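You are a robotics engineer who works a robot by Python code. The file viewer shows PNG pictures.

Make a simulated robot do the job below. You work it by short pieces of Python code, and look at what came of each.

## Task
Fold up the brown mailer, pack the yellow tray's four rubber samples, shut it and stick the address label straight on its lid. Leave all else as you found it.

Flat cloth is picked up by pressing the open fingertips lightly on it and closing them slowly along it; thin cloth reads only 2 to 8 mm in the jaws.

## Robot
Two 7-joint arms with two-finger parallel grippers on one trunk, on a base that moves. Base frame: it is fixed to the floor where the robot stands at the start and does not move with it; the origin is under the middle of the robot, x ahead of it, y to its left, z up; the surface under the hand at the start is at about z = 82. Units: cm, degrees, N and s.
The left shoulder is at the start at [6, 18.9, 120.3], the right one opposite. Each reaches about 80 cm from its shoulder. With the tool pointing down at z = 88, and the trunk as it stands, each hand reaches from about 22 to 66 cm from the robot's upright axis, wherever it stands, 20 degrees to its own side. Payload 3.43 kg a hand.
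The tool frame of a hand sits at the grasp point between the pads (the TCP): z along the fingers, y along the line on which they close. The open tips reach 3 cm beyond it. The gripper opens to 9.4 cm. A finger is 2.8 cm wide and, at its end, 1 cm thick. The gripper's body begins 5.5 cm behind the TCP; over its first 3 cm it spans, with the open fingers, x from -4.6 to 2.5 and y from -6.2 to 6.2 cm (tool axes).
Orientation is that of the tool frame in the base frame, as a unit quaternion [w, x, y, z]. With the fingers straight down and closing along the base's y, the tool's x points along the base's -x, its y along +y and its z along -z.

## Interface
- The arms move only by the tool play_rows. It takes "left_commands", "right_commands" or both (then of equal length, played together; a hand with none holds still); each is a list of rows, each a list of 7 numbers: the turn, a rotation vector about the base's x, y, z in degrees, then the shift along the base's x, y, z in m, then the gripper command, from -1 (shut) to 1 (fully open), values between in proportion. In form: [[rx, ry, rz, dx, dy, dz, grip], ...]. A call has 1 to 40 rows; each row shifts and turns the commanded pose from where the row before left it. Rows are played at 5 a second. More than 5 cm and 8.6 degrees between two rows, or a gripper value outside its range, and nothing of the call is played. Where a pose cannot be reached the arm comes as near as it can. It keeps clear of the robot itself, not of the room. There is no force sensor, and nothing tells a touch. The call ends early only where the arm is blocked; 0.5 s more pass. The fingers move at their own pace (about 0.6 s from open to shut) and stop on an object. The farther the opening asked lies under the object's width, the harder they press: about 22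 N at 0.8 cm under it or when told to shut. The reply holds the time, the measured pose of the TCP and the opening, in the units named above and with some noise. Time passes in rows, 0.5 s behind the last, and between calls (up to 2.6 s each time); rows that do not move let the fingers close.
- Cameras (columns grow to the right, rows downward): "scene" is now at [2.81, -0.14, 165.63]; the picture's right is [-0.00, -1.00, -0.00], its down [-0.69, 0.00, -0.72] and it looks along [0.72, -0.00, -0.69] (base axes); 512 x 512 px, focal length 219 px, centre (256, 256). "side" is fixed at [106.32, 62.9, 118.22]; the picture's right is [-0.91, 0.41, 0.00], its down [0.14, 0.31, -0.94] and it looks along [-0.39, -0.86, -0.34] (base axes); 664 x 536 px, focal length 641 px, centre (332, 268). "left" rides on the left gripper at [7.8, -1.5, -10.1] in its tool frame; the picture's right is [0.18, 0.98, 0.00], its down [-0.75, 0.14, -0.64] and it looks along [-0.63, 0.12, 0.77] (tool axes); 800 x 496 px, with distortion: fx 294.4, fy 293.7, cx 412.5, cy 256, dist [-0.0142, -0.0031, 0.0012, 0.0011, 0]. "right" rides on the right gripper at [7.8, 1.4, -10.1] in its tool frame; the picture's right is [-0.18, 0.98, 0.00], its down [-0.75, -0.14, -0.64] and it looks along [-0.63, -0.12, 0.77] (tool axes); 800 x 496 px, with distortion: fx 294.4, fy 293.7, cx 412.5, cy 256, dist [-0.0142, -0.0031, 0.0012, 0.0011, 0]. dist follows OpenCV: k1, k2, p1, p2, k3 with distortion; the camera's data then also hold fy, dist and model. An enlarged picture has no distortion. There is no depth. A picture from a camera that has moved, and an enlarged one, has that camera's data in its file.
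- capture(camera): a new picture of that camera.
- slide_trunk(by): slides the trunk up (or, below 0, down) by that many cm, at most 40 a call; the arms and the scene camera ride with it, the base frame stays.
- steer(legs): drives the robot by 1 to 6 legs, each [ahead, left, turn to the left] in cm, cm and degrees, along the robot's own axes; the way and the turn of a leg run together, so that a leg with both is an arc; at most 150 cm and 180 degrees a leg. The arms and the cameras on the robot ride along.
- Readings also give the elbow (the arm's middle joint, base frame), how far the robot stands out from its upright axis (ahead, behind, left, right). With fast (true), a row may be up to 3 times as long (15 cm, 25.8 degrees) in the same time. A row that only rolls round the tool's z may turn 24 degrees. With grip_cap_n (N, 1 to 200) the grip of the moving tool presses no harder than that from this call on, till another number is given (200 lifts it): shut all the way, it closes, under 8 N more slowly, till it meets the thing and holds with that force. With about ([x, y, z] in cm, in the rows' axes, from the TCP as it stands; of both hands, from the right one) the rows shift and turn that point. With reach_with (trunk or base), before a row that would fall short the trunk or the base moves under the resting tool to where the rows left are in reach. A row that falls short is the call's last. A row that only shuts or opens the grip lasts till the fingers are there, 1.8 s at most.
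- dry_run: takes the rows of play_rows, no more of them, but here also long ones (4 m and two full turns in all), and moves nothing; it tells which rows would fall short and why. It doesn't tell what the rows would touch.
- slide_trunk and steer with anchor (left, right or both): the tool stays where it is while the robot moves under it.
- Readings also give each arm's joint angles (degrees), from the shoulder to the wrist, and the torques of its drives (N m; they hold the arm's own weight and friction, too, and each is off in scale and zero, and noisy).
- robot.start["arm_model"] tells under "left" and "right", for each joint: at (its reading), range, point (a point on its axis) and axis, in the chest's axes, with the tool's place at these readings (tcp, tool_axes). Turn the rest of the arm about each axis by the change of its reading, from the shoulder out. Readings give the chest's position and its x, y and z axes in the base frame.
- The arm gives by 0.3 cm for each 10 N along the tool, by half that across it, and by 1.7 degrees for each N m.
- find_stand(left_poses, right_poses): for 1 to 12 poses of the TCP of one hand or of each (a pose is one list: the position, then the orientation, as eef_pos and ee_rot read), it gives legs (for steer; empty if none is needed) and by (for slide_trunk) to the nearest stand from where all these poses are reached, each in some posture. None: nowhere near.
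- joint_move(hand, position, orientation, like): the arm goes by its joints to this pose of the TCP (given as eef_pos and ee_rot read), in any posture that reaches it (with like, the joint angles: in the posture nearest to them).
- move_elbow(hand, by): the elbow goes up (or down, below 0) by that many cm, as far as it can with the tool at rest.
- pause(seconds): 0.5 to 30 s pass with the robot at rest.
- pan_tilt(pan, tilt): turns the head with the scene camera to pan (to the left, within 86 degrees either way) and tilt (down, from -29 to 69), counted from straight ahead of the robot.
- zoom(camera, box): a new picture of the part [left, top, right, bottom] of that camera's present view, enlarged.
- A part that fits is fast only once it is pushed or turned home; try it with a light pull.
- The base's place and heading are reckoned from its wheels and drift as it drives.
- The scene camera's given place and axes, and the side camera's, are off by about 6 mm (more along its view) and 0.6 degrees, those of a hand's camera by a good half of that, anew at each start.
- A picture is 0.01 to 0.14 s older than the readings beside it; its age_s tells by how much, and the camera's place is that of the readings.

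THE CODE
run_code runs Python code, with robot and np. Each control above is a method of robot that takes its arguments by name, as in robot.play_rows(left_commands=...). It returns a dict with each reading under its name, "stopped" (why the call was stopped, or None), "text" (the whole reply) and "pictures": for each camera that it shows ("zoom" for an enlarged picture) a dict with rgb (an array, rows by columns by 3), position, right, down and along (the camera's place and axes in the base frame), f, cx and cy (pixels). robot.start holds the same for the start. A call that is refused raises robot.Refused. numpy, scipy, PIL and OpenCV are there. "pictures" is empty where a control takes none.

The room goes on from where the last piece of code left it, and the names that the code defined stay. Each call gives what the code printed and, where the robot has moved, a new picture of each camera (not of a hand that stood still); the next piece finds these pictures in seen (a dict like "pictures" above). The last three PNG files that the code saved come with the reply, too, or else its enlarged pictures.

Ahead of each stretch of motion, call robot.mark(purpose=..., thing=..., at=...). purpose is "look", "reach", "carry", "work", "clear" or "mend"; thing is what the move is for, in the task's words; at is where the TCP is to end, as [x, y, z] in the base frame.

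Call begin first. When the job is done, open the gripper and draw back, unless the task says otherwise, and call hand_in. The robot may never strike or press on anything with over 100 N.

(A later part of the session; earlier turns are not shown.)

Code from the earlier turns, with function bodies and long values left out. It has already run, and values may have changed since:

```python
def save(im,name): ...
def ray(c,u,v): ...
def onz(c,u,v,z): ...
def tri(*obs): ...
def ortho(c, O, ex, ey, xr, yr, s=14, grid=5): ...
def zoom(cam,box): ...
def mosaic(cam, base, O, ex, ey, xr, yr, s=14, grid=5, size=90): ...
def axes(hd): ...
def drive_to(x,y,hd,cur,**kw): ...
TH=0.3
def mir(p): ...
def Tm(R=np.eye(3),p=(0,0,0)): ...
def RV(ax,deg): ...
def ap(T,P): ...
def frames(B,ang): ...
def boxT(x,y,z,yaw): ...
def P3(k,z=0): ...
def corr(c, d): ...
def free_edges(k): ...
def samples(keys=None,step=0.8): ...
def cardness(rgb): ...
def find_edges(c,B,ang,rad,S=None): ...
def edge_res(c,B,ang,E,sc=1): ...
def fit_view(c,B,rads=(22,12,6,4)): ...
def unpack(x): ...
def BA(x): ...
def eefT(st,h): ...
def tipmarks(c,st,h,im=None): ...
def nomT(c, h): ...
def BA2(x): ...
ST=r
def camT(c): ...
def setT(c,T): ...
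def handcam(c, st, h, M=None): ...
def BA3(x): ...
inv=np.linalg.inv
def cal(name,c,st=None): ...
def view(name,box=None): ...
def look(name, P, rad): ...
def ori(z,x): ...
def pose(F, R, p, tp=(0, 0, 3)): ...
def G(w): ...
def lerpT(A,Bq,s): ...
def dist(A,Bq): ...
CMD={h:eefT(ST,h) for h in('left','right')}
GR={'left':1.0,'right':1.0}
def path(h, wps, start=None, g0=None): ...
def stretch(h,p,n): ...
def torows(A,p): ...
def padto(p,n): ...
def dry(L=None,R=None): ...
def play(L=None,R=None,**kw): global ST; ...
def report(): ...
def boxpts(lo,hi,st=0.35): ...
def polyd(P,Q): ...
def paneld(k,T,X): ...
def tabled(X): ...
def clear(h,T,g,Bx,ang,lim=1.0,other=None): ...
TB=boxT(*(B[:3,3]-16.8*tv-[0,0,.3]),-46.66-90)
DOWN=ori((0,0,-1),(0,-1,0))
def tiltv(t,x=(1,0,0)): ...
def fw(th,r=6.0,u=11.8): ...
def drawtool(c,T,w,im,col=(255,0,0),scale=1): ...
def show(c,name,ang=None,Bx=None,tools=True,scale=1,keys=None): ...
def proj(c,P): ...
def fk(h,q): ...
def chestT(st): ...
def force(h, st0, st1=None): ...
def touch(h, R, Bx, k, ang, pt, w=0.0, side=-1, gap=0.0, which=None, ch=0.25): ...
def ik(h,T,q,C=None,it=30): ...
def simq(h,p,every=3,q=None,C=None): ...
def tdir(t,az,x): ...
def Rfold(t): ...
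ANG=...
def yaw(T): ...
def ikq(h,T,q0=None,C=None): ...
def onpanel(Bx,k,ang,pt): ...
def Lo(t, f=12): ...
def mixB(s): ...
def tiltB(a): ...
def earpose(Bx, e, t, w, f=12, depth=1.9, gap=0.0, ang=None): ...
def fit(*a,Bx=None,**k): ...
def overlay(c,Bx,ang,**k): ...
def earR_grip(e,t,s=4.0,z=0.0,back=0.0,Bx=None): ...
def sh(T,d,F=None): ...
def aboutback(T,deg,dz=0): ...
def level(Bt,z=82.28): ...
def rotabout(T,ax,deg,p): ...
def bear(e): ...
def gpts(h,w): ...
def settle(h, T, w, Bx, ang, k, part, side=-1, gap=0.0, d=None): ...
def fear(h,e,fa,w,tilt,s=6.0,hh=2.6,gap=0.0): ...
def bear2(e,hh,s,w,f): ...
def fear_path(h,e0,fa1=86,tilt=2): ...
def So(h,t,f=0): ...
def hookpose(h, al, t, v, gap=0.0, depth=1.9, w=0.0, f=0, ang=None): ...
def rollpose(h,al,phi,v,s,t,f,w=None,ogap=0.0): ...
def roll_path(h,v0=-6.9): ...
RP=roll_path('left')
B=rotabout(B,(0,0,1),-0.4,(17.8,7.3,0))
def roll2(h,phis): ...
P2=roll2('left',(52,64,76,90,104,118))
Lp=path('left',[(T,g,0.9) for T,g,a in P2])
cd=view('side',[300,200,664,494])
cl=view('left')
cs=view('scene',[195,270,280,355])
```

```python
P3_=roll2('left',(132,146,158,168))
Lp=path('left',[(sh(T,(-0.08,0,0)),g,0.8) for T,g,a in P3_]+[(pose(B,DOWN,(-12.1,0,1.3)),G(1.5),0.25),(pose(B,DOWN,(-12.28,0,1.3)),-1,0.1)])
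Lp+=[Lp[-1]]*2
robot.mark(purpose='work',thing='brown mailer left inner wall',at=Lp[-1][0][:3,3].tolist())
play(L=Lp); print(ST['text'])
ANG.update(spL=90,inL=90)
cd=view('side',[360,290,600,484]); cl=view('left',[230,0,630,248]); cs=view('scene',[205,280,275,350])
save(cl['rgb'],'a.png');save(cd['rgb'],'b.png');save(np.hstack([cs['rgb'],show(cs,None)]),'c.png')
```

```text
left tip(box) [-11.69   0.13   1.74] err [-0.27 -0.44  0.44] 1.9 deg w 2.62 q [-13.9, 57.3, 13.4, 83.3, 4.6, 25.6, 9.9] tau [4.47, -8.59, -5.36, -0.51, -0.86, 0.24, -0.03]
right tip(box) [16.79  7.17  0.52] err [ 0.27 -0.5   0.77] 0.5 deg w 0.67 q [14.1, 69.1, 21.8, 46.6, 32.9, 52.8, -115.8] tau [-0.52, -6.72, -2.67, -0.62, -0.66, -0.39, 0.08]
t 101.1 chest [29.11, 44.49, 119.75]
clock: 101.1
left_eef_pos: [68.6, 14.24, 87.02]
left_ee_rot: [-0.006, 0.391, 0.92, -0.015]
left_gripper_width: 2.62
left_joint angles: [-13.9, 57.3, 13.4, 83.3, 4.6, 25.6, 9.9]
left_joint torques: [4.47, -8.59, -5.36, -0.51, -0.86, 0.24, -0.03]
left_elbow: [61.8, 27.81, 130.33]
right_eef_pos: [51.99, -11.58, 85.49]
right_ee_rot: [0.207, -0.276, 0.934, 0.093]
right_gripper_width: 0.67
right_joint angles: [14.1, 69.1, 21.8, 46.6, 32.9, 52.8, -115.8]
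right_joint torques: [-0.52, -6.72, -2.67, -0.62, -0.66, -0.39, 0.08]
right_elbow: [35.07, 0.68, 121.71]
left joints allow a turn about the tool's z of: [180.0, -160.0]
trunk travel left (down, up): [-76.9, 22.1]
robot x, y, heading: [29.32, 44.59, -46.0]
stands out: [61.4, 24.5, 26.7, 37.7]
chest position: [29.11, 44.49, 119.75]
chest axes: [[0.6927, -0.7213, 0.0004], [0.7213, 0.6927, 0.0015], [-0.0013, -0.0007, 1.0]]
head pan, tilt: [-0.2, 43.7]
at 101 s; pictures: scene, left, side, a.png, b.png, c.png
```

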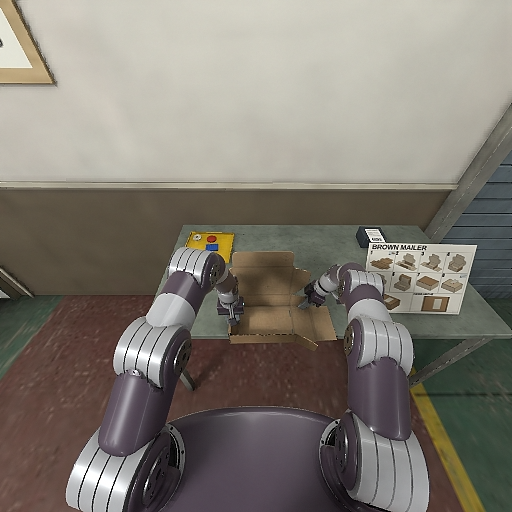

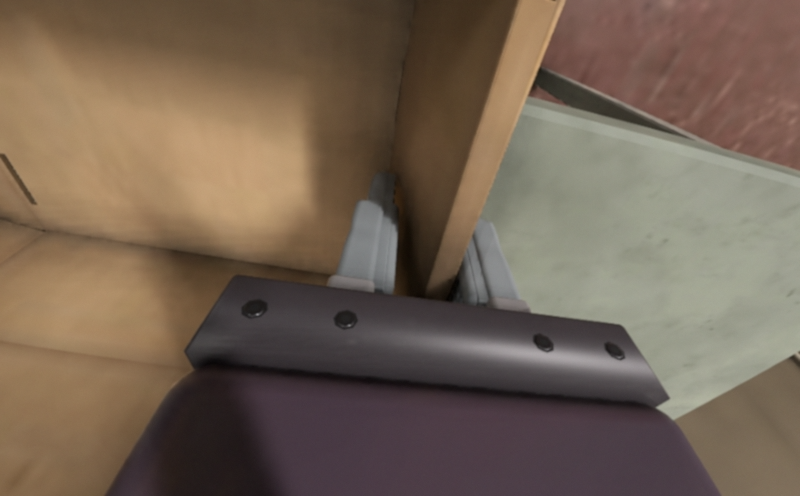

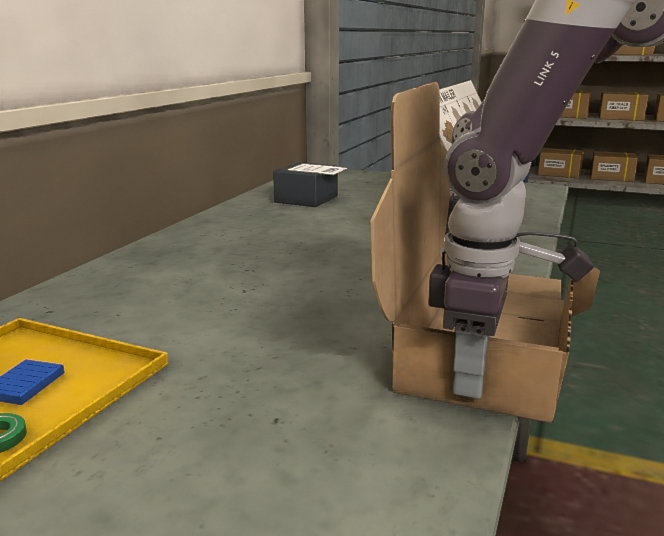

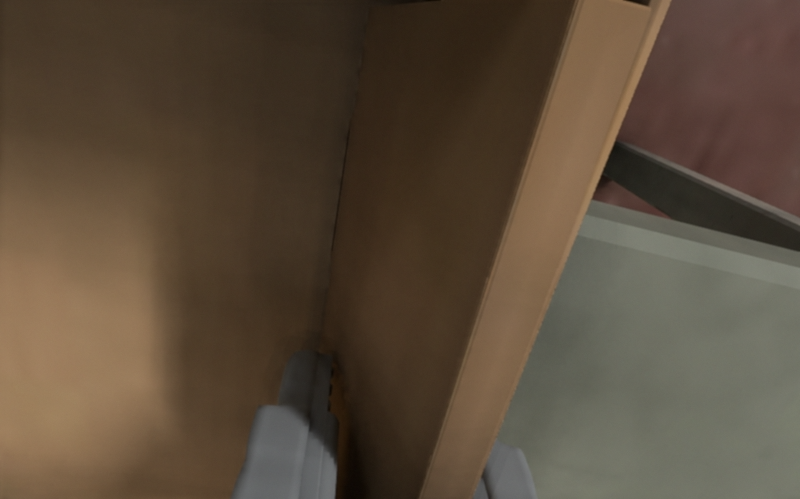

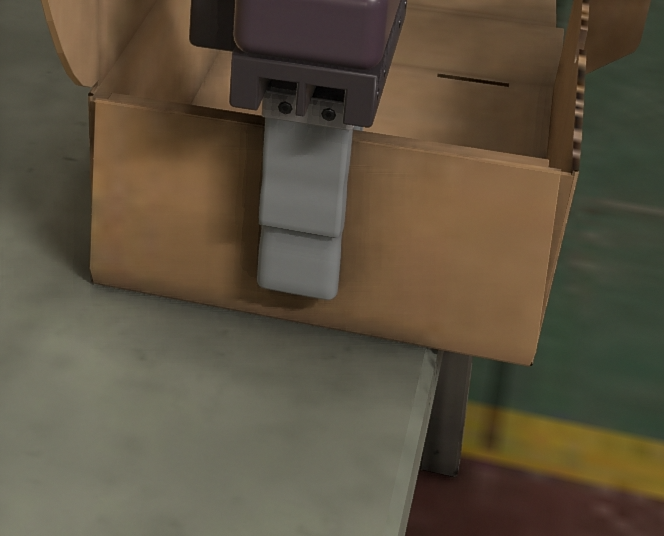

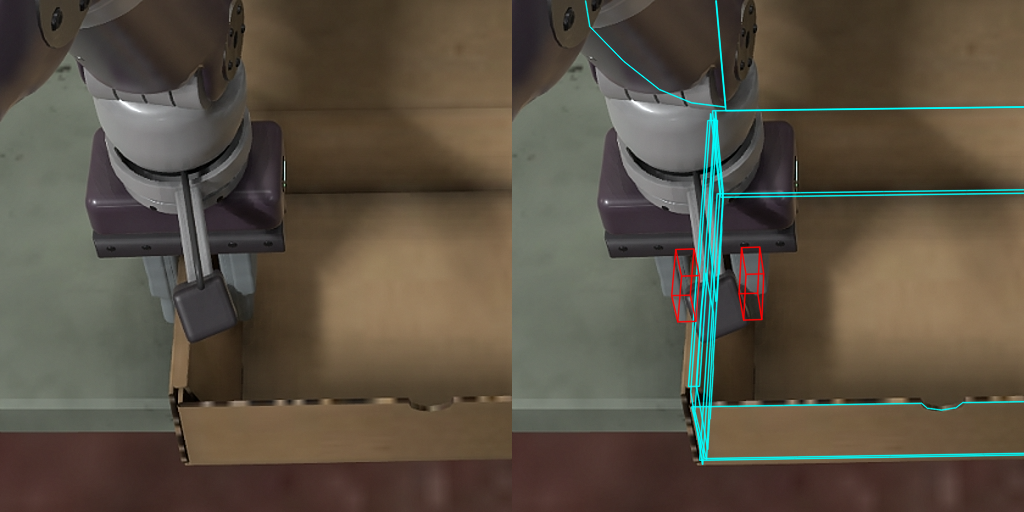

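```python
Lp=path('left',[(pose(B,So('left',2),(-12.28,0.1,1.8)),-1,0.25),(pose(B,So('left',8),(-12.35,0.1,1.9)),-1,0.5,1.5)]); Lp+=[Lp[-1]]*2
robot.mark(purpose='work',thing='brown mailer left inner wall',at=Lp[-1][0][:3,3].tolist())
play(L=Lp); print(ST['text'][-300:])
cd=view('side',[360,290,600,484]); cl=view('left',[230,0,630,248]); cs=view('scene',[205,280,275,350])
save(cl['rgb'],'a.png');save(cd['rgb'],'b.png');save(np.hstack([cs['rgb'],show(cs,None)]),'c.png')
```

```text
left tip(box) [-11.95   0.21   1.88] err [-0.27 -0.4  -0.01] 1.4 deg w 1.74 q [-11.1, 55.9, 14.8, 84.2, 15.9, 24.4, -3.2] tau [4.84, -11.19, -7.36, -0.89, -0.09, 0.78, -0.12]
right tip(box) [16.75  7.15  0.52] err [ 0.3  -0.47  0.77] 0.3 deg w 0.67 q [14.1, 68.9, 21.9, 46.7, 32.9, 52.8, -115.7] tau [-0.32, -7.39, -3.03, -0.58, -1.08, -1.16, 0.14]
t 103.0 chest [29.05, 44.51, 119.71]
 [160.0, -180.0]
trunk travel left (down, up): [-76.9, 22.1]
robot x, y, heading: [29.32, 44.59, -46.0]
stands out: [61.5, 24.5, 26.4, 37.6]
chest position: [29.05, 44.51, 119.71]
chest axes: [[0.6926, -0.7214, -0.0005], [0.7214, 0.6926, 0.0014], [-0.0007, -0.0013, 1.0]]
head pan, tilt: [-0.2, 43.7]
at 103 s; pictures: scene, left, side, a.png, b.png, c.png
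```

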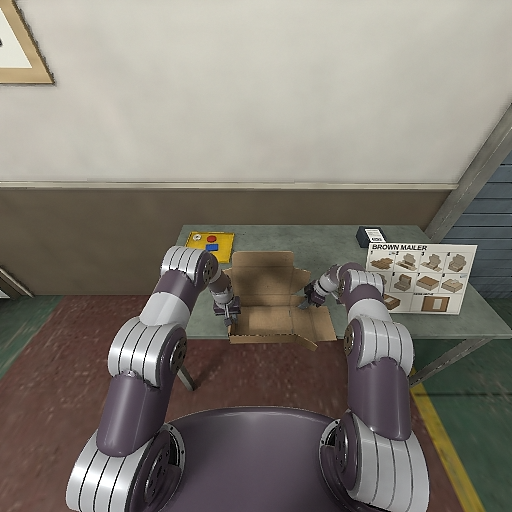

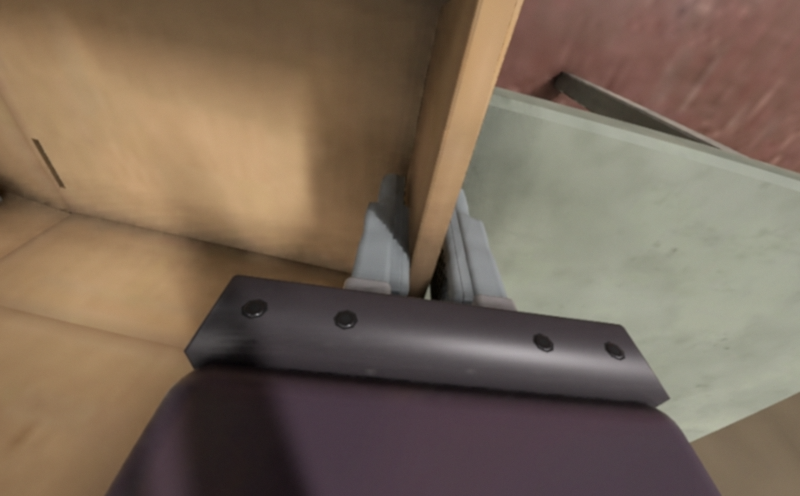

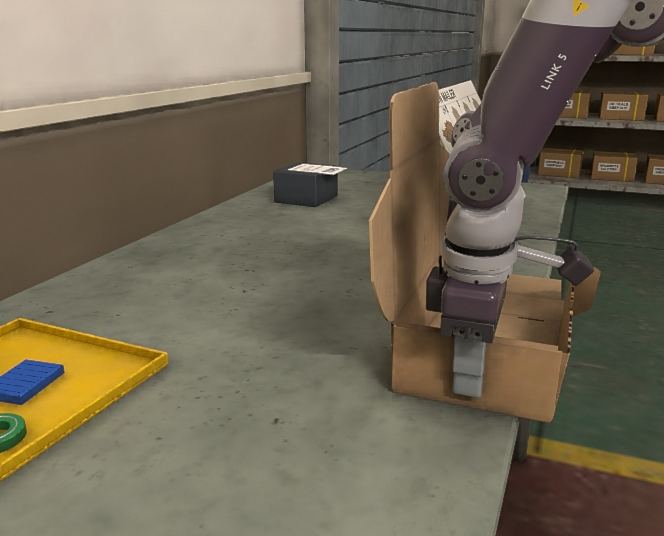

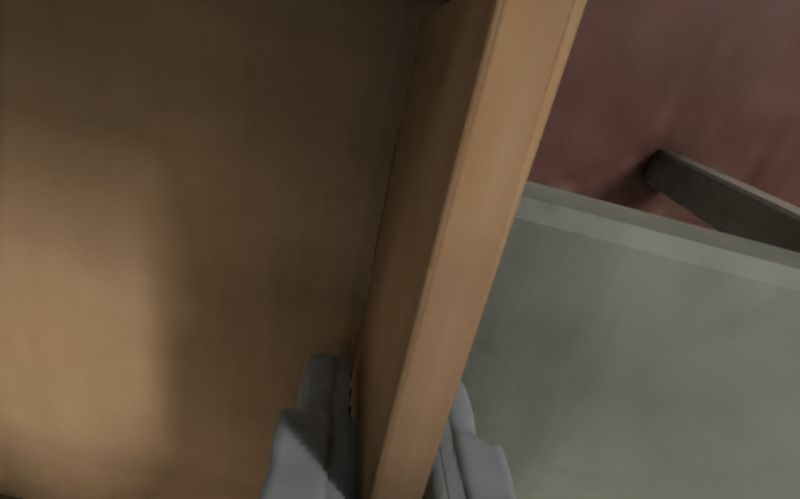

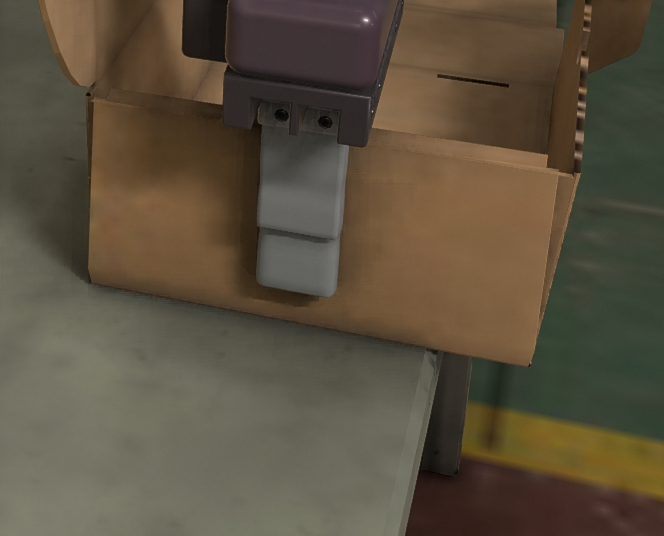

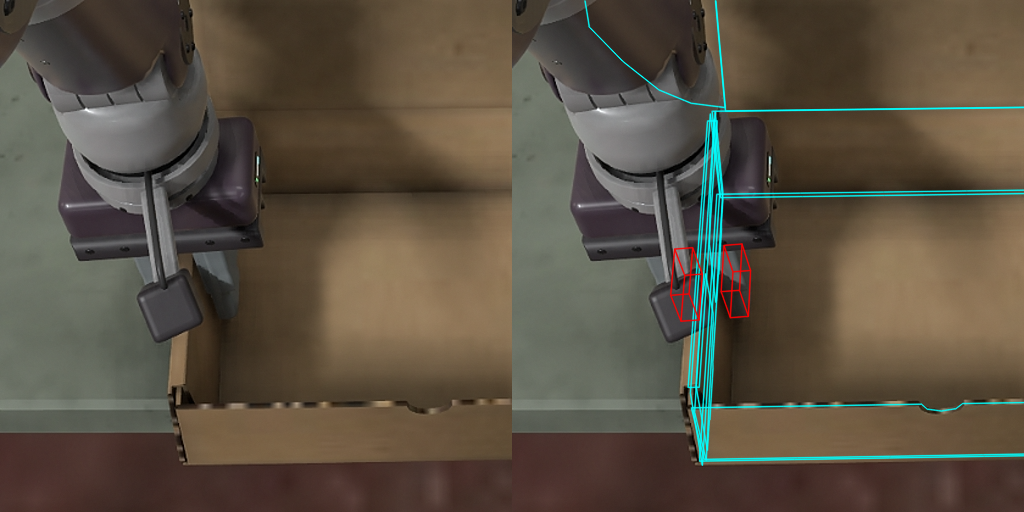

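```python
Lp=path('left',[(pose(B,So('left',-1.0),(-12.05,0.1,0.6)),-1,0.35,2.2)])
robot.mark(purpose='work',thing='brown mailer left inner wall',at=Lp[-1][0][:3,3].tolist())
play(L=Lp,grip_cap_n=5)
Lp=[(CMD['left'],-1)]*2+path('left',[(pose(B,So('left',0.5),(-12.35,0.1,0.9)),-1,0.2,1),(pose(B,So('left',3.5),(-12.45,0.1,0.95)),-1,0.5,1.0)]); Lp+=[Lp[-1]]*1
play(L=Lp,grip_cap_n=200)
cd=view('side',[360,290,600,484]); cl=view('left',[230,0,630,248]); cs=view('scene',[205,280,275,350])
save(cl['rgb'],'a.png');save(cd['rgb'],'b.png');save(np.hstack([cs['rgb'],show(cs,None)]),'c.png')
```

```text
left tip(box) [-12.11   0.2    0.71] err [ 0.13 -0.01  0.11] 0.6 deg w 1.91 q [-14.7, 58.9, 13.3, 82.1, -1.1, 25.6, 15.9] tau [-2.59, -12.56, -8.46, -2.95, 0.84, -0.45, 0.01]
right tip(box) [16.73  7.16  0.52] err [ 0.31 -0.45  0.77] 0.5 deg w 0.67 q [14.3, 69.2, 21.8, 46.5, 32.9, 53.0, -115.9] tau [-2.21, -7.89, -2.84, -0.62, -0.24, -0.42, 0.05]
t 104.9 chest [29.24, 44.68, 119.67]
left tip(box) [-12.29   0.29   0.68] err [-0.06 -0.31 -0.26] 1.9 deg w 1.39 q [-13.3, 58.2, 13.9, 83.1, 3.9, 24.2, 9.9] tau [3.65, -14.8, -8.71, -2.01, 0.2, 0.71, -0.09]
right tip(box) [16.75  7.17  0.51] err [ 0.31 -0.48  0.76] 0.4 deg w 0.67 q [14.1, 68.8, 22.0, 46.8, 33.0, 52.8, -115.9] tau [0.03, -7.46, -3.05, -0.71, -0.71, -1.08, 0.01]
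t 106.8 chest [29.15, 44.48, 119.68]
at 107 s; pictures: scene, left, side, a.png, b.png, c.png
```

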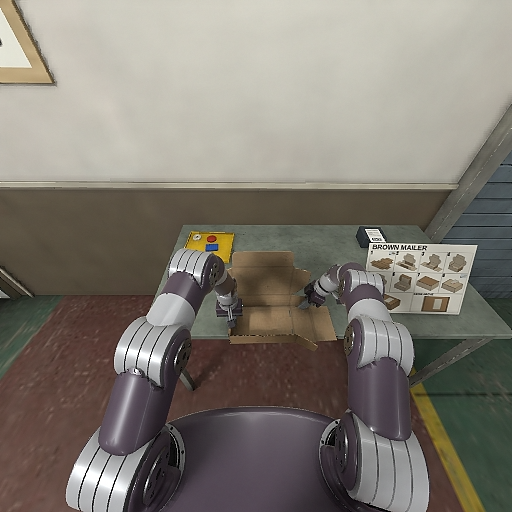

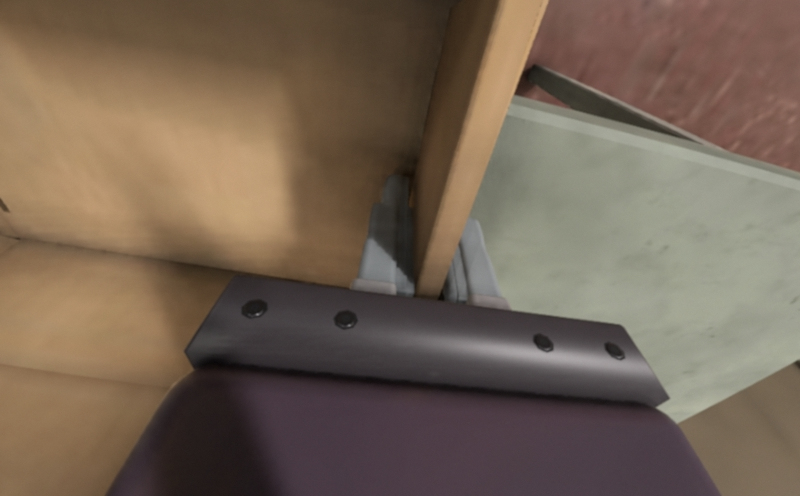

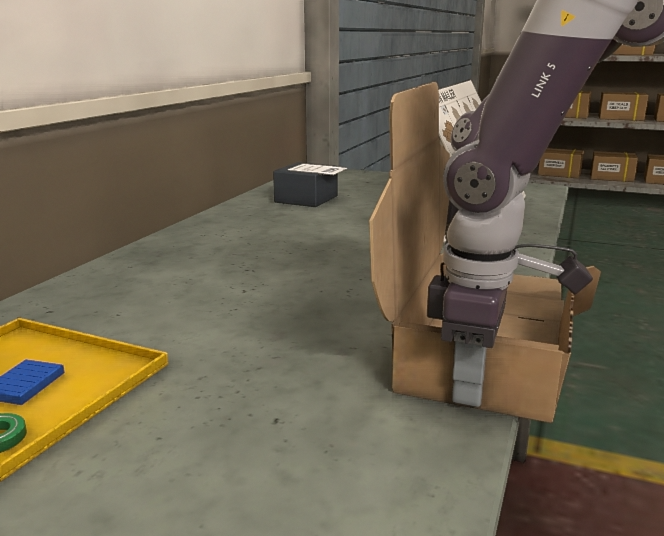

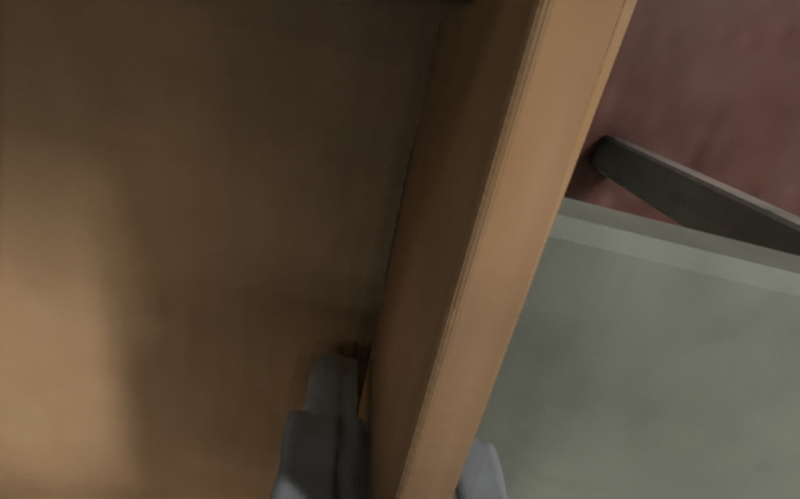

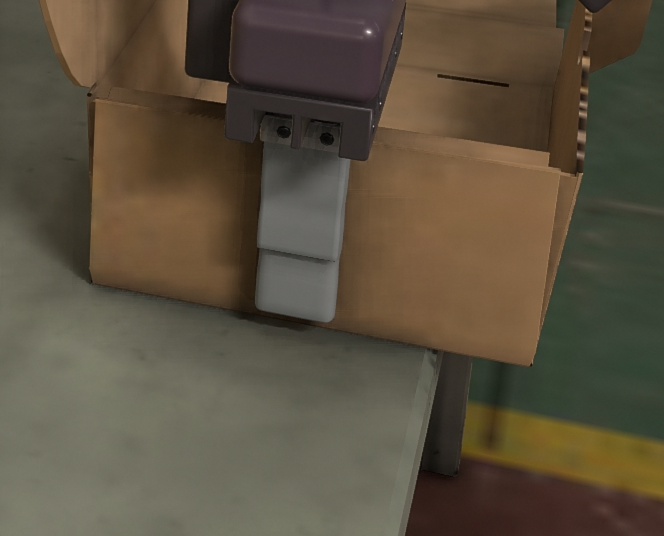

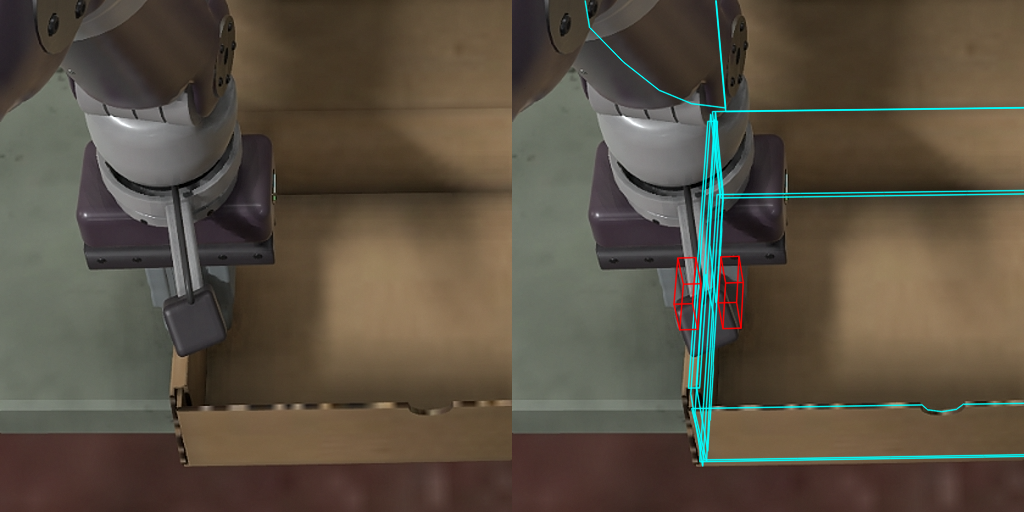

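```python
print(ST.keys())
def extra():
    for l in ST['text'].split('\n'):
        if not any(l.startswith(k) for k in('clock','left_','right_','trunk travel','robot x','stands out','chest','head pan','left joints allow','right joints allow')): print('>>',l)
extra()
Lp=path('left',[(pose(B,So('left',-0.7),(-12.33,0.15,-0.15)),-1,0.3,1.2)]); Lp+=[Lp[-1]]
robot.mark(purpose='work',thing='brown mailer left inner wall',at=Lp[-1][0][:3,3].tolist())
play(L=Lp); extra()
cd=view('side',[360,290,600,484]); cl=view('left',[330,0,590,161]); cs=view('scene',[205,280,275,350])
save(cl['rgb'],'a.png');save(cd['rgb'],'b.png');save(np.hstack([cs['rgb'],show(cs,None)]),'c.png')
```

```text
dict_keys(['stopped', 'text', 'clock', 'left_eef_pos', 'left_ee_rot', 'left_gripper_width', 'left_joint angles', 'left_joint torques', 'left_elbow', 'right_eef_pos', 'right_ee_rot', 'right_gripper_width', 'right_joint angles', 'right_joint torques', 'right_elbow', "left joints allow a turn about the tool's z of", 'trunk travel left (down, up)', 'robot x, y, heading', 'stands out', 'chest position', 'chest axes', 'head pan, tilt', 'pictures'])
left tip(box) [-12.39   0.15   0.6 ] err [0.05 0.06 0.75] 0.4 deg w 1.34 q [-14.3, 59.2, 13.4, 81.9, -0.8, 25.4, 15.3] tau [-2.1, -6.17, -5.9, -2.75, 0.95, -1.67, -0.05]
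right tip(box) [16.73  7.16  0.51] err [ 0.3  -0.45  0.76] 0.7 deg w 0.67 q [14.3, 69.5, 21.7, 46.2, 33.0, 52.9, -116.0] tau [-2.36, -7.41, -2.49, 0.47, -0.44, 0.81, 0.12]
t 108.0 chest [29.15, 44.75, 119.7]
at 108 s; pictures: scene, side, a.png, b.png, c.png
```

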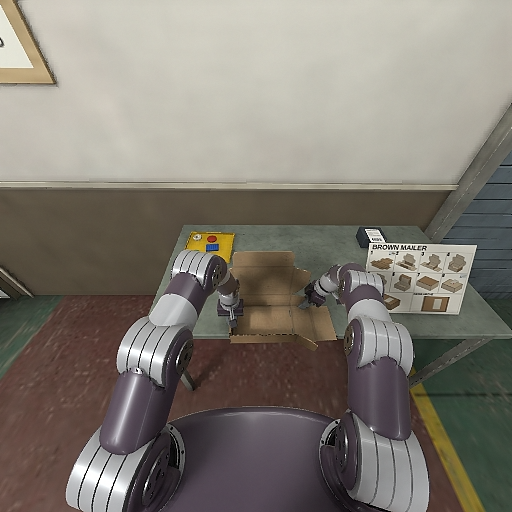

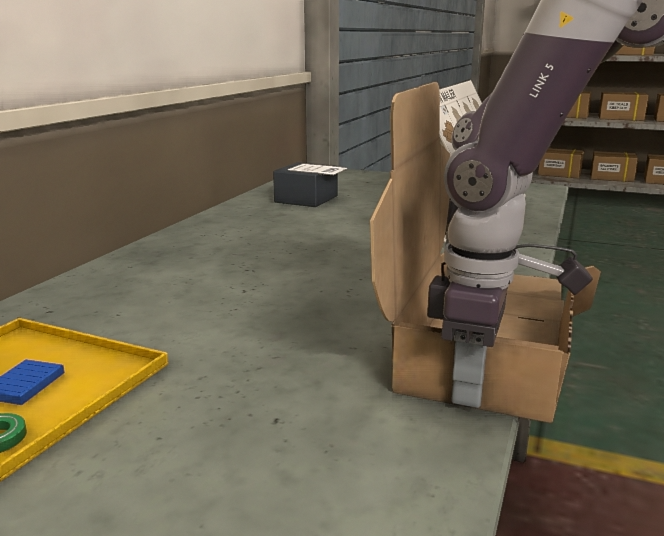

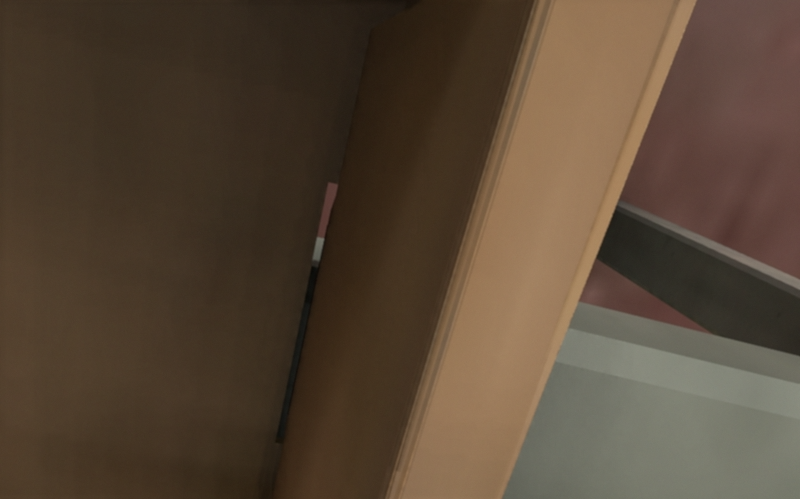

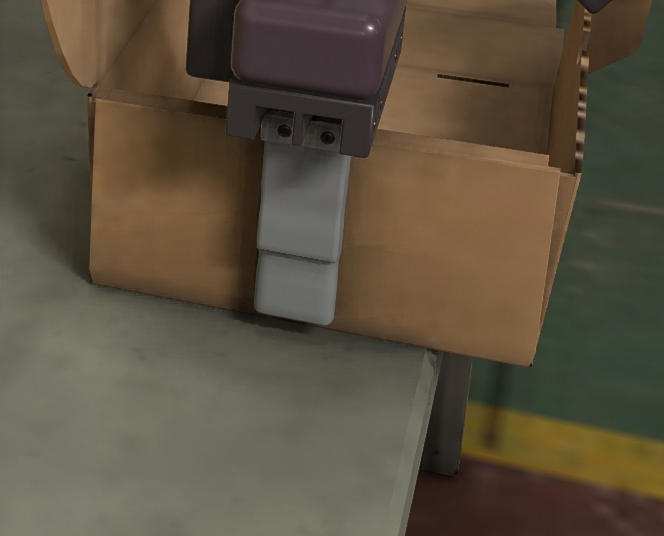

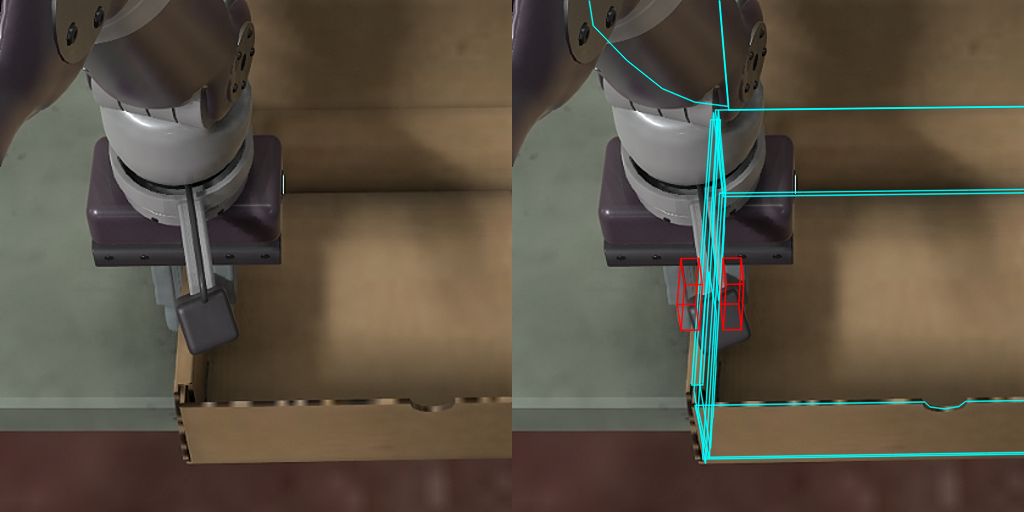

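```python
cs=view('scene',[195,235,330,370]); cr=view('right'); cl=view('left')
ANG.update(back=85,front=83,ebR=10)
B,a=fit([cs,cr],['back'],ekeys=['inR','sideR','tuck','dustR','dustL'],rads=(10,5)); ANG['back']=a['back']
print(ap(inv(B)@eefT(ST,'left'),[0,0,3]),ap(inv(B)@eefT(ST,'right'),[0,0,3]),yaw(B)-yaw(TB))
def leanB(): # box frame turned with the back wall
    R=RV((1,0,0),ANG['back']-90); p=np.array([0,8.16,-0.15]); return B@Tm(R,p-R@p)
def bearR(e,hh=None,s=6.1,w=None,f=None):
    w=np.interp(e,[90,135],[2.0,8.6]) if w is None else w; f=np.interp(e,[92,140],[0,22]) if f is None else f
    hh=np.interp(e,[90,140],[1.6,2.4]) if hh is None else hh
    return touch('right',tdir(f,-10,(0,-1,0)),B,'ebR',{**ANG,'ebR':e},(12.28+s,8.16+hh),w=w,which=-1),G(w)
W=[]
for e,t,s,z in((12,29,5.2,1.0),(25,29,5.5,1.2),(40,25,5.7,1.2),(55,18,5.9,1.3),(70,9,6.0,1.4),(84,2,6.0,1.5)):
    Bx=lerpT(leanB(),B,np.interp(e,[30,80],[0,1]))
    W.append((earR_grip(e,t,s,z=z,Bx=Bx),G(1.7),e-6))
for e in(100,112,124,136,148,158,165): W.append((*bearR(e),e))
for T,g,e in W: print(e,ap(inv(B)@T,[0,0,3]),clear('right',T,g,B,{**ANG,'ebR':e},lim=0.8,other=(CMD['left'],-1)))
Rp_=[(CMD['right'],G(1.7))]*0+path('right',[(sh(CMD['right'],(0,0,0.8)),G(1.7),0.4)]+[(T,g,1.3,7) for T,g,e in W]); simq('right',Rp_); dry(R=Rp_)
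```

```text
fit xyr [-0.14 -0.02 -0.42] {'back': 86.1} [(26, 0.83), (7, 0.45)] pts 
[-12.25   0.08   0.6 ] [16.82  7.3   0.51] 0.38769306548741156
6 [17.37  7.2   1.65] ['f-/ebR -0.15']
19 [17.26  5.97  1.94] ['f-/ebR -0.15']
34 [16.65  4.61  1.9 ] ['f-/ebR -0.15']
49 [15.66  3.4   1.84] ['f-/ebR -0.15']
64 [14.33  2.55  1.66] ['f-/ebR -0.15']
78 [12.91  2.19  1.54] ['f-/ebR -0.14']
100 [9.9  1.23 1.73] ['f-/ebR 0.08']
112 [7.74 1.4  1.85] ['f-/ebR 0.13']
124 [5.68 1.98 1.99] ['f-/ebR 0.07']
136 [3.82 2.79 2.15] ['f-/ebR 0.01']
148 [2.94 3.76 2.14] ['f-/ebR -0.04', 'hands 4.4']
158 [2.34 4.66 2.09] ['f-/ebR -0.06', 'hands 3.9']
165 [1.99 5.34 2.04] ['f-/ebR -0.07', 'hands 3.5']
0 [  14.   70.   22.   46.   33.   53. -116.] 
3 [  16.   63.   26.   52.   39.   48. -115.] 
6 [  13.   50.   36.   66.   49.   30. -108.] 
9 [  6.  48.  30.  79.  41.  16. -78.] 
12 [  0.  59.   8.  89.   6.  18. -20.] 
15 [-4. 60.  7. 89.  1. 21.  2.] 
18 [-9. 56. 10. 95.  1.  8.  8.] 
21 [-14.  56.  12.  98.  14.  -6.   1.] 
23 [-15.  61.   4.  96.  26.  -4. -10.] 
right 24 rows: every row is in reach
at 108 s; pictures: scene, side, 291_zoom.png
```

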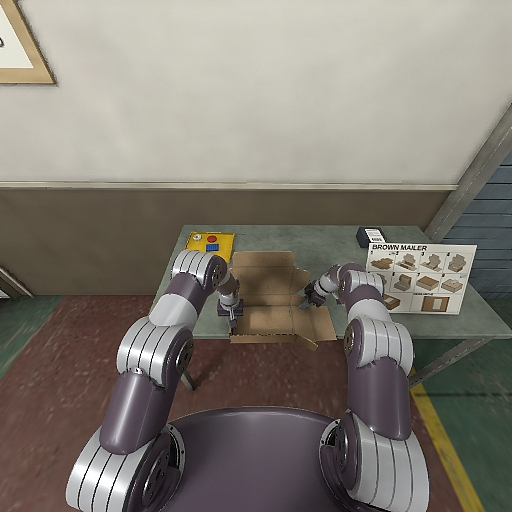

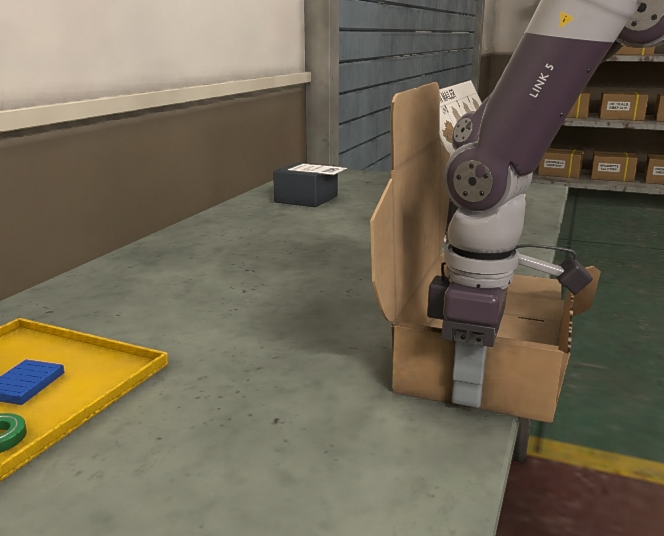

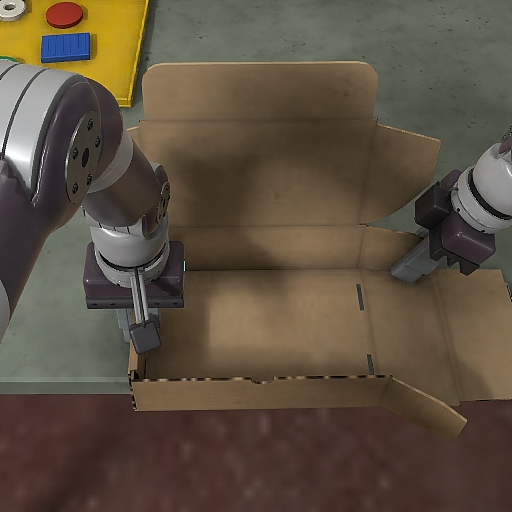

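```python
ANG['back']=84
def bearR(e,hh=None,s=6.1,w=None,f=None):
    w=np.interp(e,[90,135],[2.0,8.6]) if w is None else w; f=np.interp(e,[92,140],[0,14]) if f is None else f
    hh=np.interp(e,[90,140],[1.6,2.4]) if hh is None else hh
    return touch('right',tdir(f,-12,(0,-1,0)),B,'ebR',{**ANG,'ebR':e},(12.28+s,8.16+hh),w=w,which=-1),G(w)
W=W[:6]+[(*bearR(e),e) for e in(100,112,124,136,148,158,166)]
print(clear('right',W[-1][0],W[-1][1],B,{**ANG,'ebR':166},lim=1.5,other=(CMD['left'],-1)))
R1=path('right',[(sh(CMD['right'],(0,0,0.8)),G(1.7),0.4)]+[(T,g,1.3 if e<160 else 0.5,7) for T,g,e in W]); R1+=[R1[-1]]*3
ANG['efR']=-28
FP=fear_path('right',-28,fa1=87,tilt=0)[:-1]
T1=FP[0][0]
wE=[(*bearR(148,3.2,6.1,8.6,13),2),(*bearR(124,4.6,6.0,8,9),2),(*bearR(100,6.2,5.6,6.5,5),2),(*bearR(84,7.0,5.2,5,3),2),
    (pose(B,tdir(2,0,(0.25,-1,0)),(13,0,9.6)),G(3),2.5),(sh(T1,(0.4,-1.8,7.8)),G(0.8),2.5),(sh(T1,(0.3,-1.0,0.3)),G(0.8),2.2)]
R2=path('right',wE,start=R1[-1][0],g0=R1[-1][1])
R3=path('right',[(T,g,1.5 if a['efR']<150 else 0.5) for T,g,a in FP],start=R2[-1][0],g0=R2[-1][1])
simq('right',R1+R2+R3,every=5); dry(R=R1+R2+R3)
for T,g,a in FP[-4:]: print(round(a['efR']),ap(inv(B)@T,[0,0,3]),round((g+1)*4.7,2),clear('right',T,g,B,{**a,'ebR':85},lim=0.8,other=(CMD['left'],-1)))
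```

```text
['f+/back 1.48', 'f-/back 1.43', 'f-/ebR -0.06', 'body/lid 1.37', 'hands 3.4']
0 [  14.   70.   22.   46.   33.   53. -116.] 
5 [  15.   53.   33.   62.   47.   36. -111.] 
10 [  4.  54.  18.  86.  28.  14. -56.] 
15 [-5. 60.  7. 89.  1. 22.  3.] 
20 [-12.  57.   9.  93.  -0.   9.  13.] 
25 [-15.  61.   7.  86.  -3.  12.  18.] 
30 [-11.  54.   7.  93.   1.  17.  10.] 
35 [-3. 50.  5. 95.  0. 28. -8.] 
40 [  0.  39.  11. 113.   1.  17. -49.] 
45 [  3.  30.  16. 127.   1.   7. -90.] 
50 [  3.  44.  20. 117.  -0.  -1. -92.] 
55 [  6.  47.  15. 108.   0.   9. -96.] 
60 [ -4.  49.  13. 105.   0.  13. -86.] 
65 [-11.  50.  13. 105.   0.  12. -79.] 
67 [-12.  49.  14. 106.   0.  11. -78.] 
right 68 rows: every row is in reach
126 [ 9.89 -6.28  3.07] 6.54 ['f+/front 0.22', 'f-/efR 0.00']
140 [ 8.48 -6.52  2.88] 5.39 ['f+/front 0.07', 'f-/efR 0.00']
154 [ 7.37 -7.03  2.7 ] 4.02 ['f+/front 0.05', 'f-/efR 0.00']
168 [ 6.65 -7.76  2.59] 2.38 ['f+/front 0.05', 'f-/efR 0.00']
at 108 s; pictures: scene, side
```

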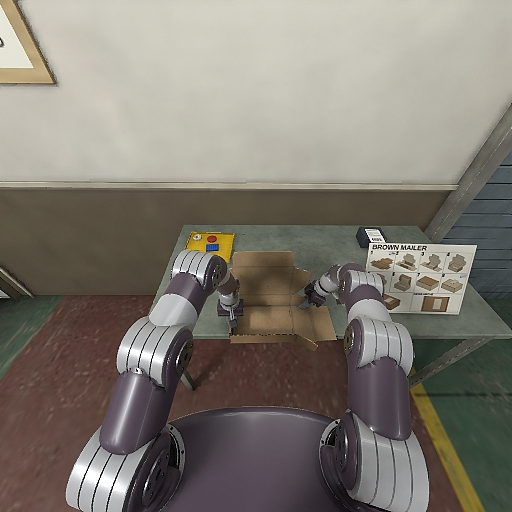

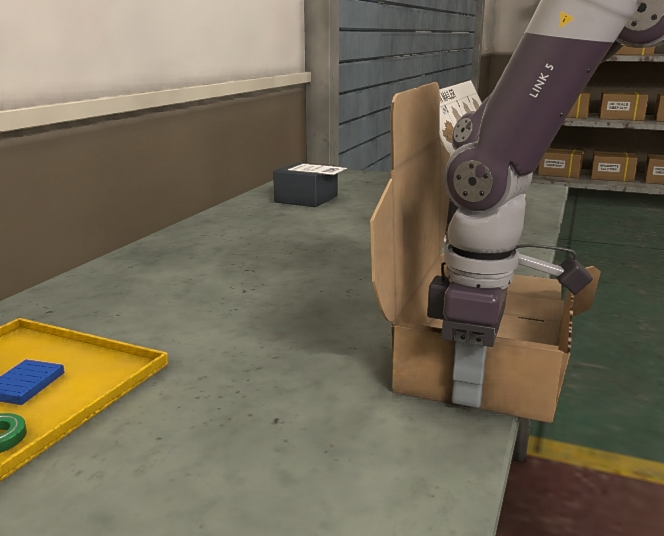

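```python
robot.mark(purpose='work',thing='brown mailer back right ear',at=R1[-1][0][:3,3].tolist())
play(R=R1[:-3]); extra()
ANG['ebR']=165
cs=view('scene',[195,235,330,370]); cr=view('right'); cd=view('side',[300,200,664,494])
B,a=fit([cs,cr,cd],['back'],ekeys=['inR','sideR','tuck','dustR','dustL'],rads=(10,5)); ANG['back']=a['back']
show(cr,'a.png');show(cd,'b.png');show(cs,'c.png',scale=1.5)
print(clear('right',eefT(ST,'right'),GR['right'],B,ANG))
```

```text
left tip(box) [-12.19   0.31   0.41] err [ 0.16 -0.15  0.56] 0.4 deg w 1.34 q [-14.4, 59.4, 13.4, 81.7, -0.9, 25.3, 15.5] tau [0.41, -7.72, -5.44, -1.44, 0.44, -1.11, -0.04]
right tip(box) [1.81 5.51 2.4 ] err [0.16 0.07 0.24] 0.3 deg w 8.61 q [-15.0, 57.7, 12.7, 83.4, -4.7, 12.4, 20.4] tau [0.12, -16.36, -8.92, -4.1, -0.03, -0.45, 0.02]
t 114.5 chest [29.24, 44.64, 119.62]
fit xyr [0.32 0.04 0.88] {'back': 84.4} [(12, 0.07), (21, 0.52), (8, 1.93)] pts 
['f-/ebR -0.14']
at 114 s; pictures: scene, right, side, a.png, b.png, c.png
```

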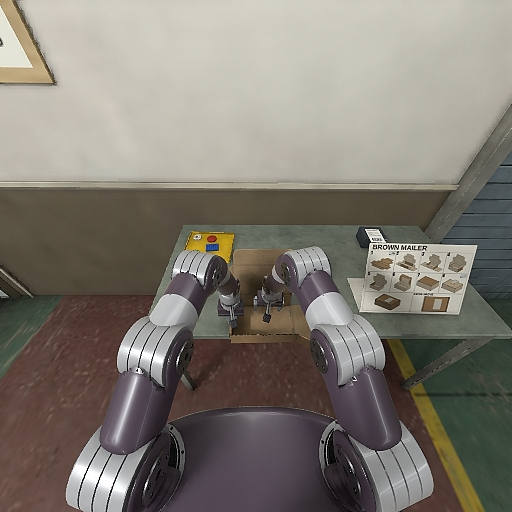

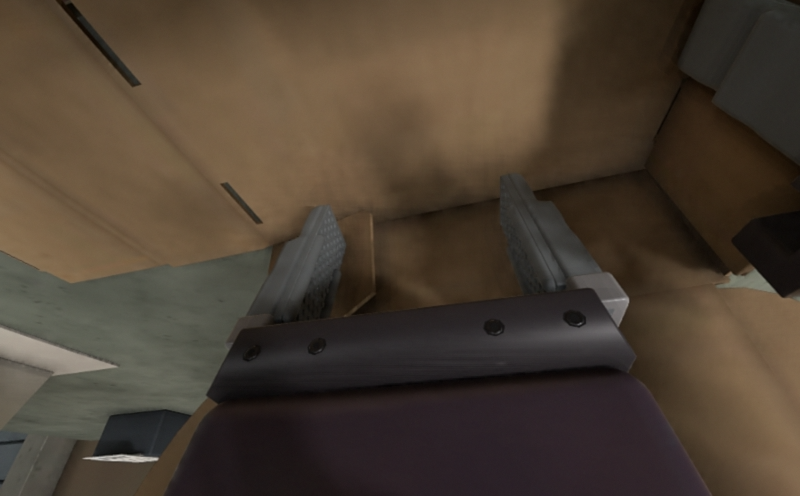

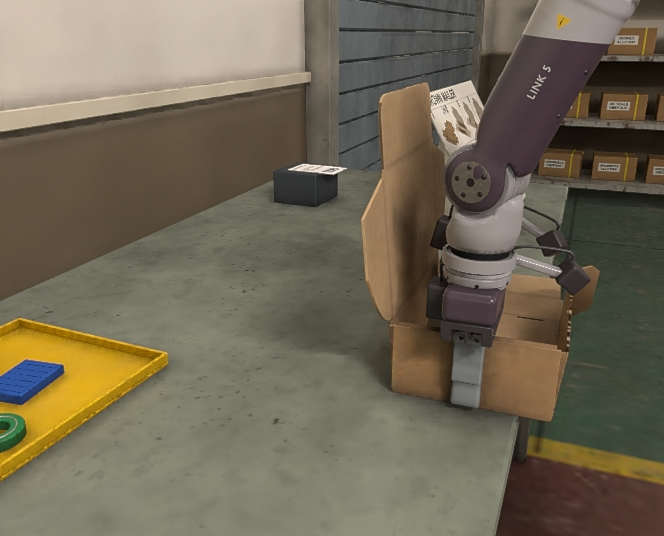

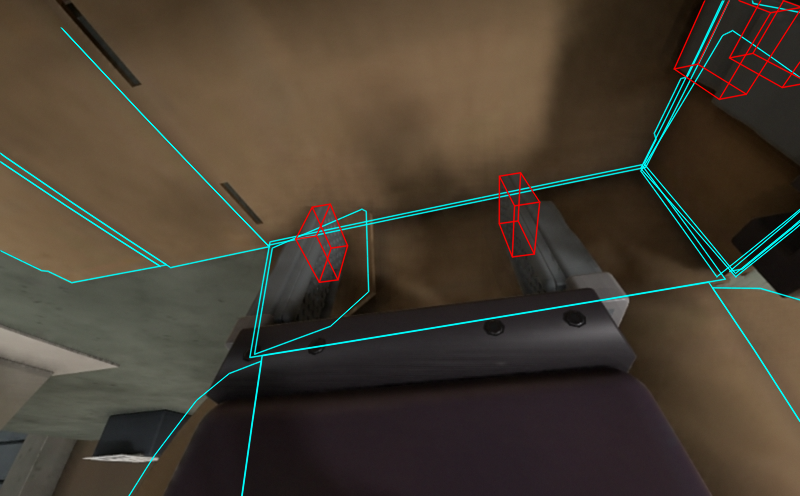

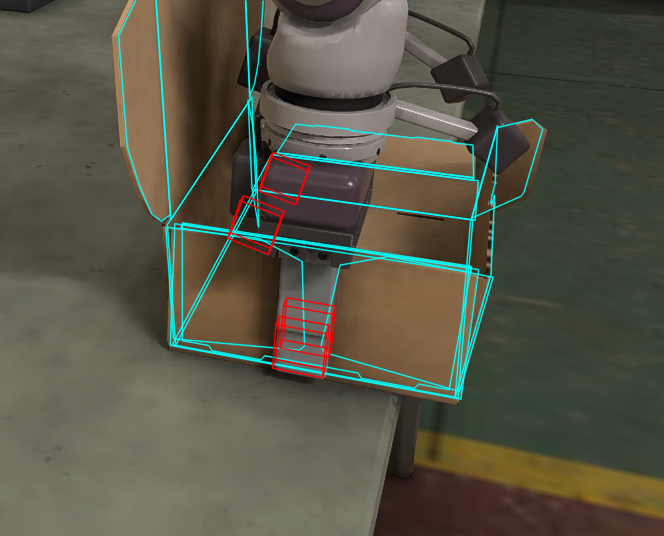

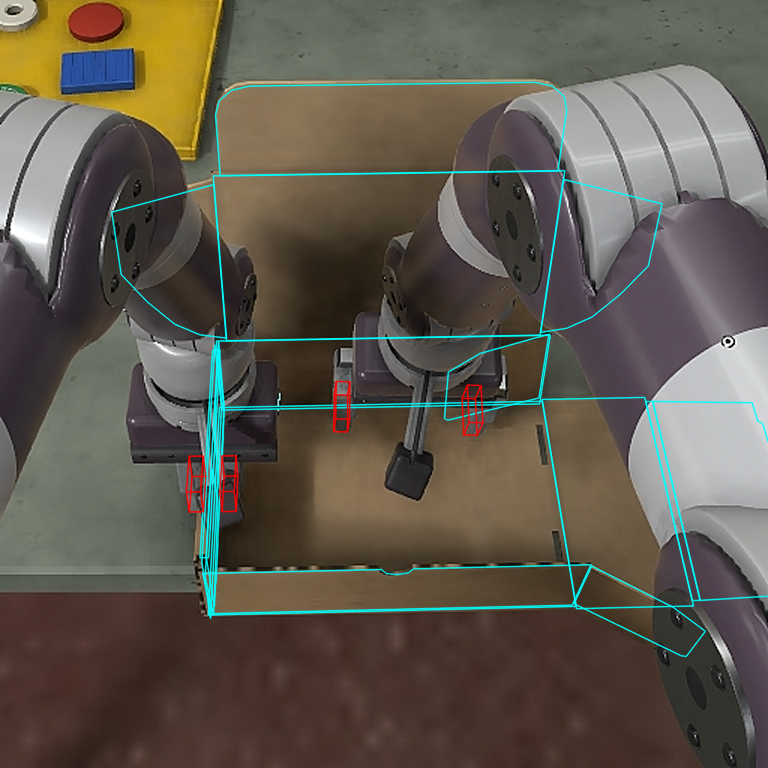

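```python
FP=fear_path('right',-28,fa1=87,tilt=0)[:-1]
T1=FP[0][0]
wE=[(*bearR(148,3.2,6.1,8.6,13),2),(*bearR(124,4.6,6.0,8,9),2),(*bearR(100,6.2,5.6,6.5,5),2),(*bearR(84,7.0,5.2,5,3),2),
    (pose(B,tdir(2,0,(0.25,-1,0)),(13,0,9.6)),G(3),2.5),(sh(T1,(0.4,-1.8,7.8)),G(0.8),2.5),(sh(T1,(0.3,-1.0,0.3)),G(0.8),2.2)]
R2=path('right',wE)
R3=path('right',[(T,g,1.5 if a['efR']<150 else 0.5) for T,g,a in FP],start=R2[-1][0],g0=R2[-1][1])
robot.mark(purpose='reach',thing='brown mailer front right ear',at=R2[-1][0][:3,3].tolist())
play(R=R2)
robot.mark(purpose='work',thing='brown mailer front right ear',at=R3[-1][0][:3,3].tolist())
play(R=R3)
ANG.update(ebR=86,efR=168,front=87)
cs=view('scene',[195,235,330,370]); cr=view('right'); cd=view('side',[300,200,664,494])
B,a=fit([cs,cr,cd],['back'],ekeys=['inR','sideR','tuck','dustR','dustL'],rads=(10,5)); ANG['back']=a['back']
show(cr,'a.png');show(cs,'c.png',scale=1.5)
print(ap(inv(TB)@B,[[28.8,-7.65,0],[0,0,0]]),yaw(B)-yaw(TB))
```

```text
left tip(box) [-12.48   0.33   0.38] err [ 0.05 -0.07  0.53] 0.4 deg w 1.34 q [-14.4, 59.2, 15.4, 79.8, -0.8, 25.5, 15.5] tau [-0.22, -8.06, -6.25, -2.06, 0.8, -0.07, -0.16]
right tip(box) [ 16.08 -14.64   2.45] err [ 0.03 -0.06  0.17] 0.2 deg w 0.95 q [4.0, 39.0, 28.0, 114.4, -0.6, -1.5, -94.0] tau [-0.04, -11.81, -6.17, -0.88, 0.02, -0.14, 0.07]
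t 119.5 chest [29.13, 44.62, 120.04]
left tip(box) [-12.44   0.45   0.34] err [ 0.09 -0.17  0.49] 0.7 deg w 1.34 q [-14.6, 59.1, 15.5, 79.9, -1.2, 25.1, 16.0] tau [-0.07, -7.67, -5.96, -0.88, 0.54, 0.47, -0.22]
right tip(box) [ 6.72 -7.48  2.67] err [ 0.15 -0.24  0.08] 0.3 deg w 2.35 q [-12.0, 45.0, 21.7, 101.1, -1.0, 12.1, -77.4] tau [0.22, -13.15, -7.17, -2.19, 0.03, 0.07, 0.07]
t 123.4 chest [29.3, 44.48, 120.09]
fit xyr [-0.09  0.38 -0.57] {'back': 85.2} [(12, 0.18), (11, 0.29), (7, 1.22)] pts 
[[30.75 -1.49  0.3 ]
 [ 1.86  5.8   0.3 ]] 0.70547900658039
at 123 s; pictures: scene, right, side, a.png, c.png
```

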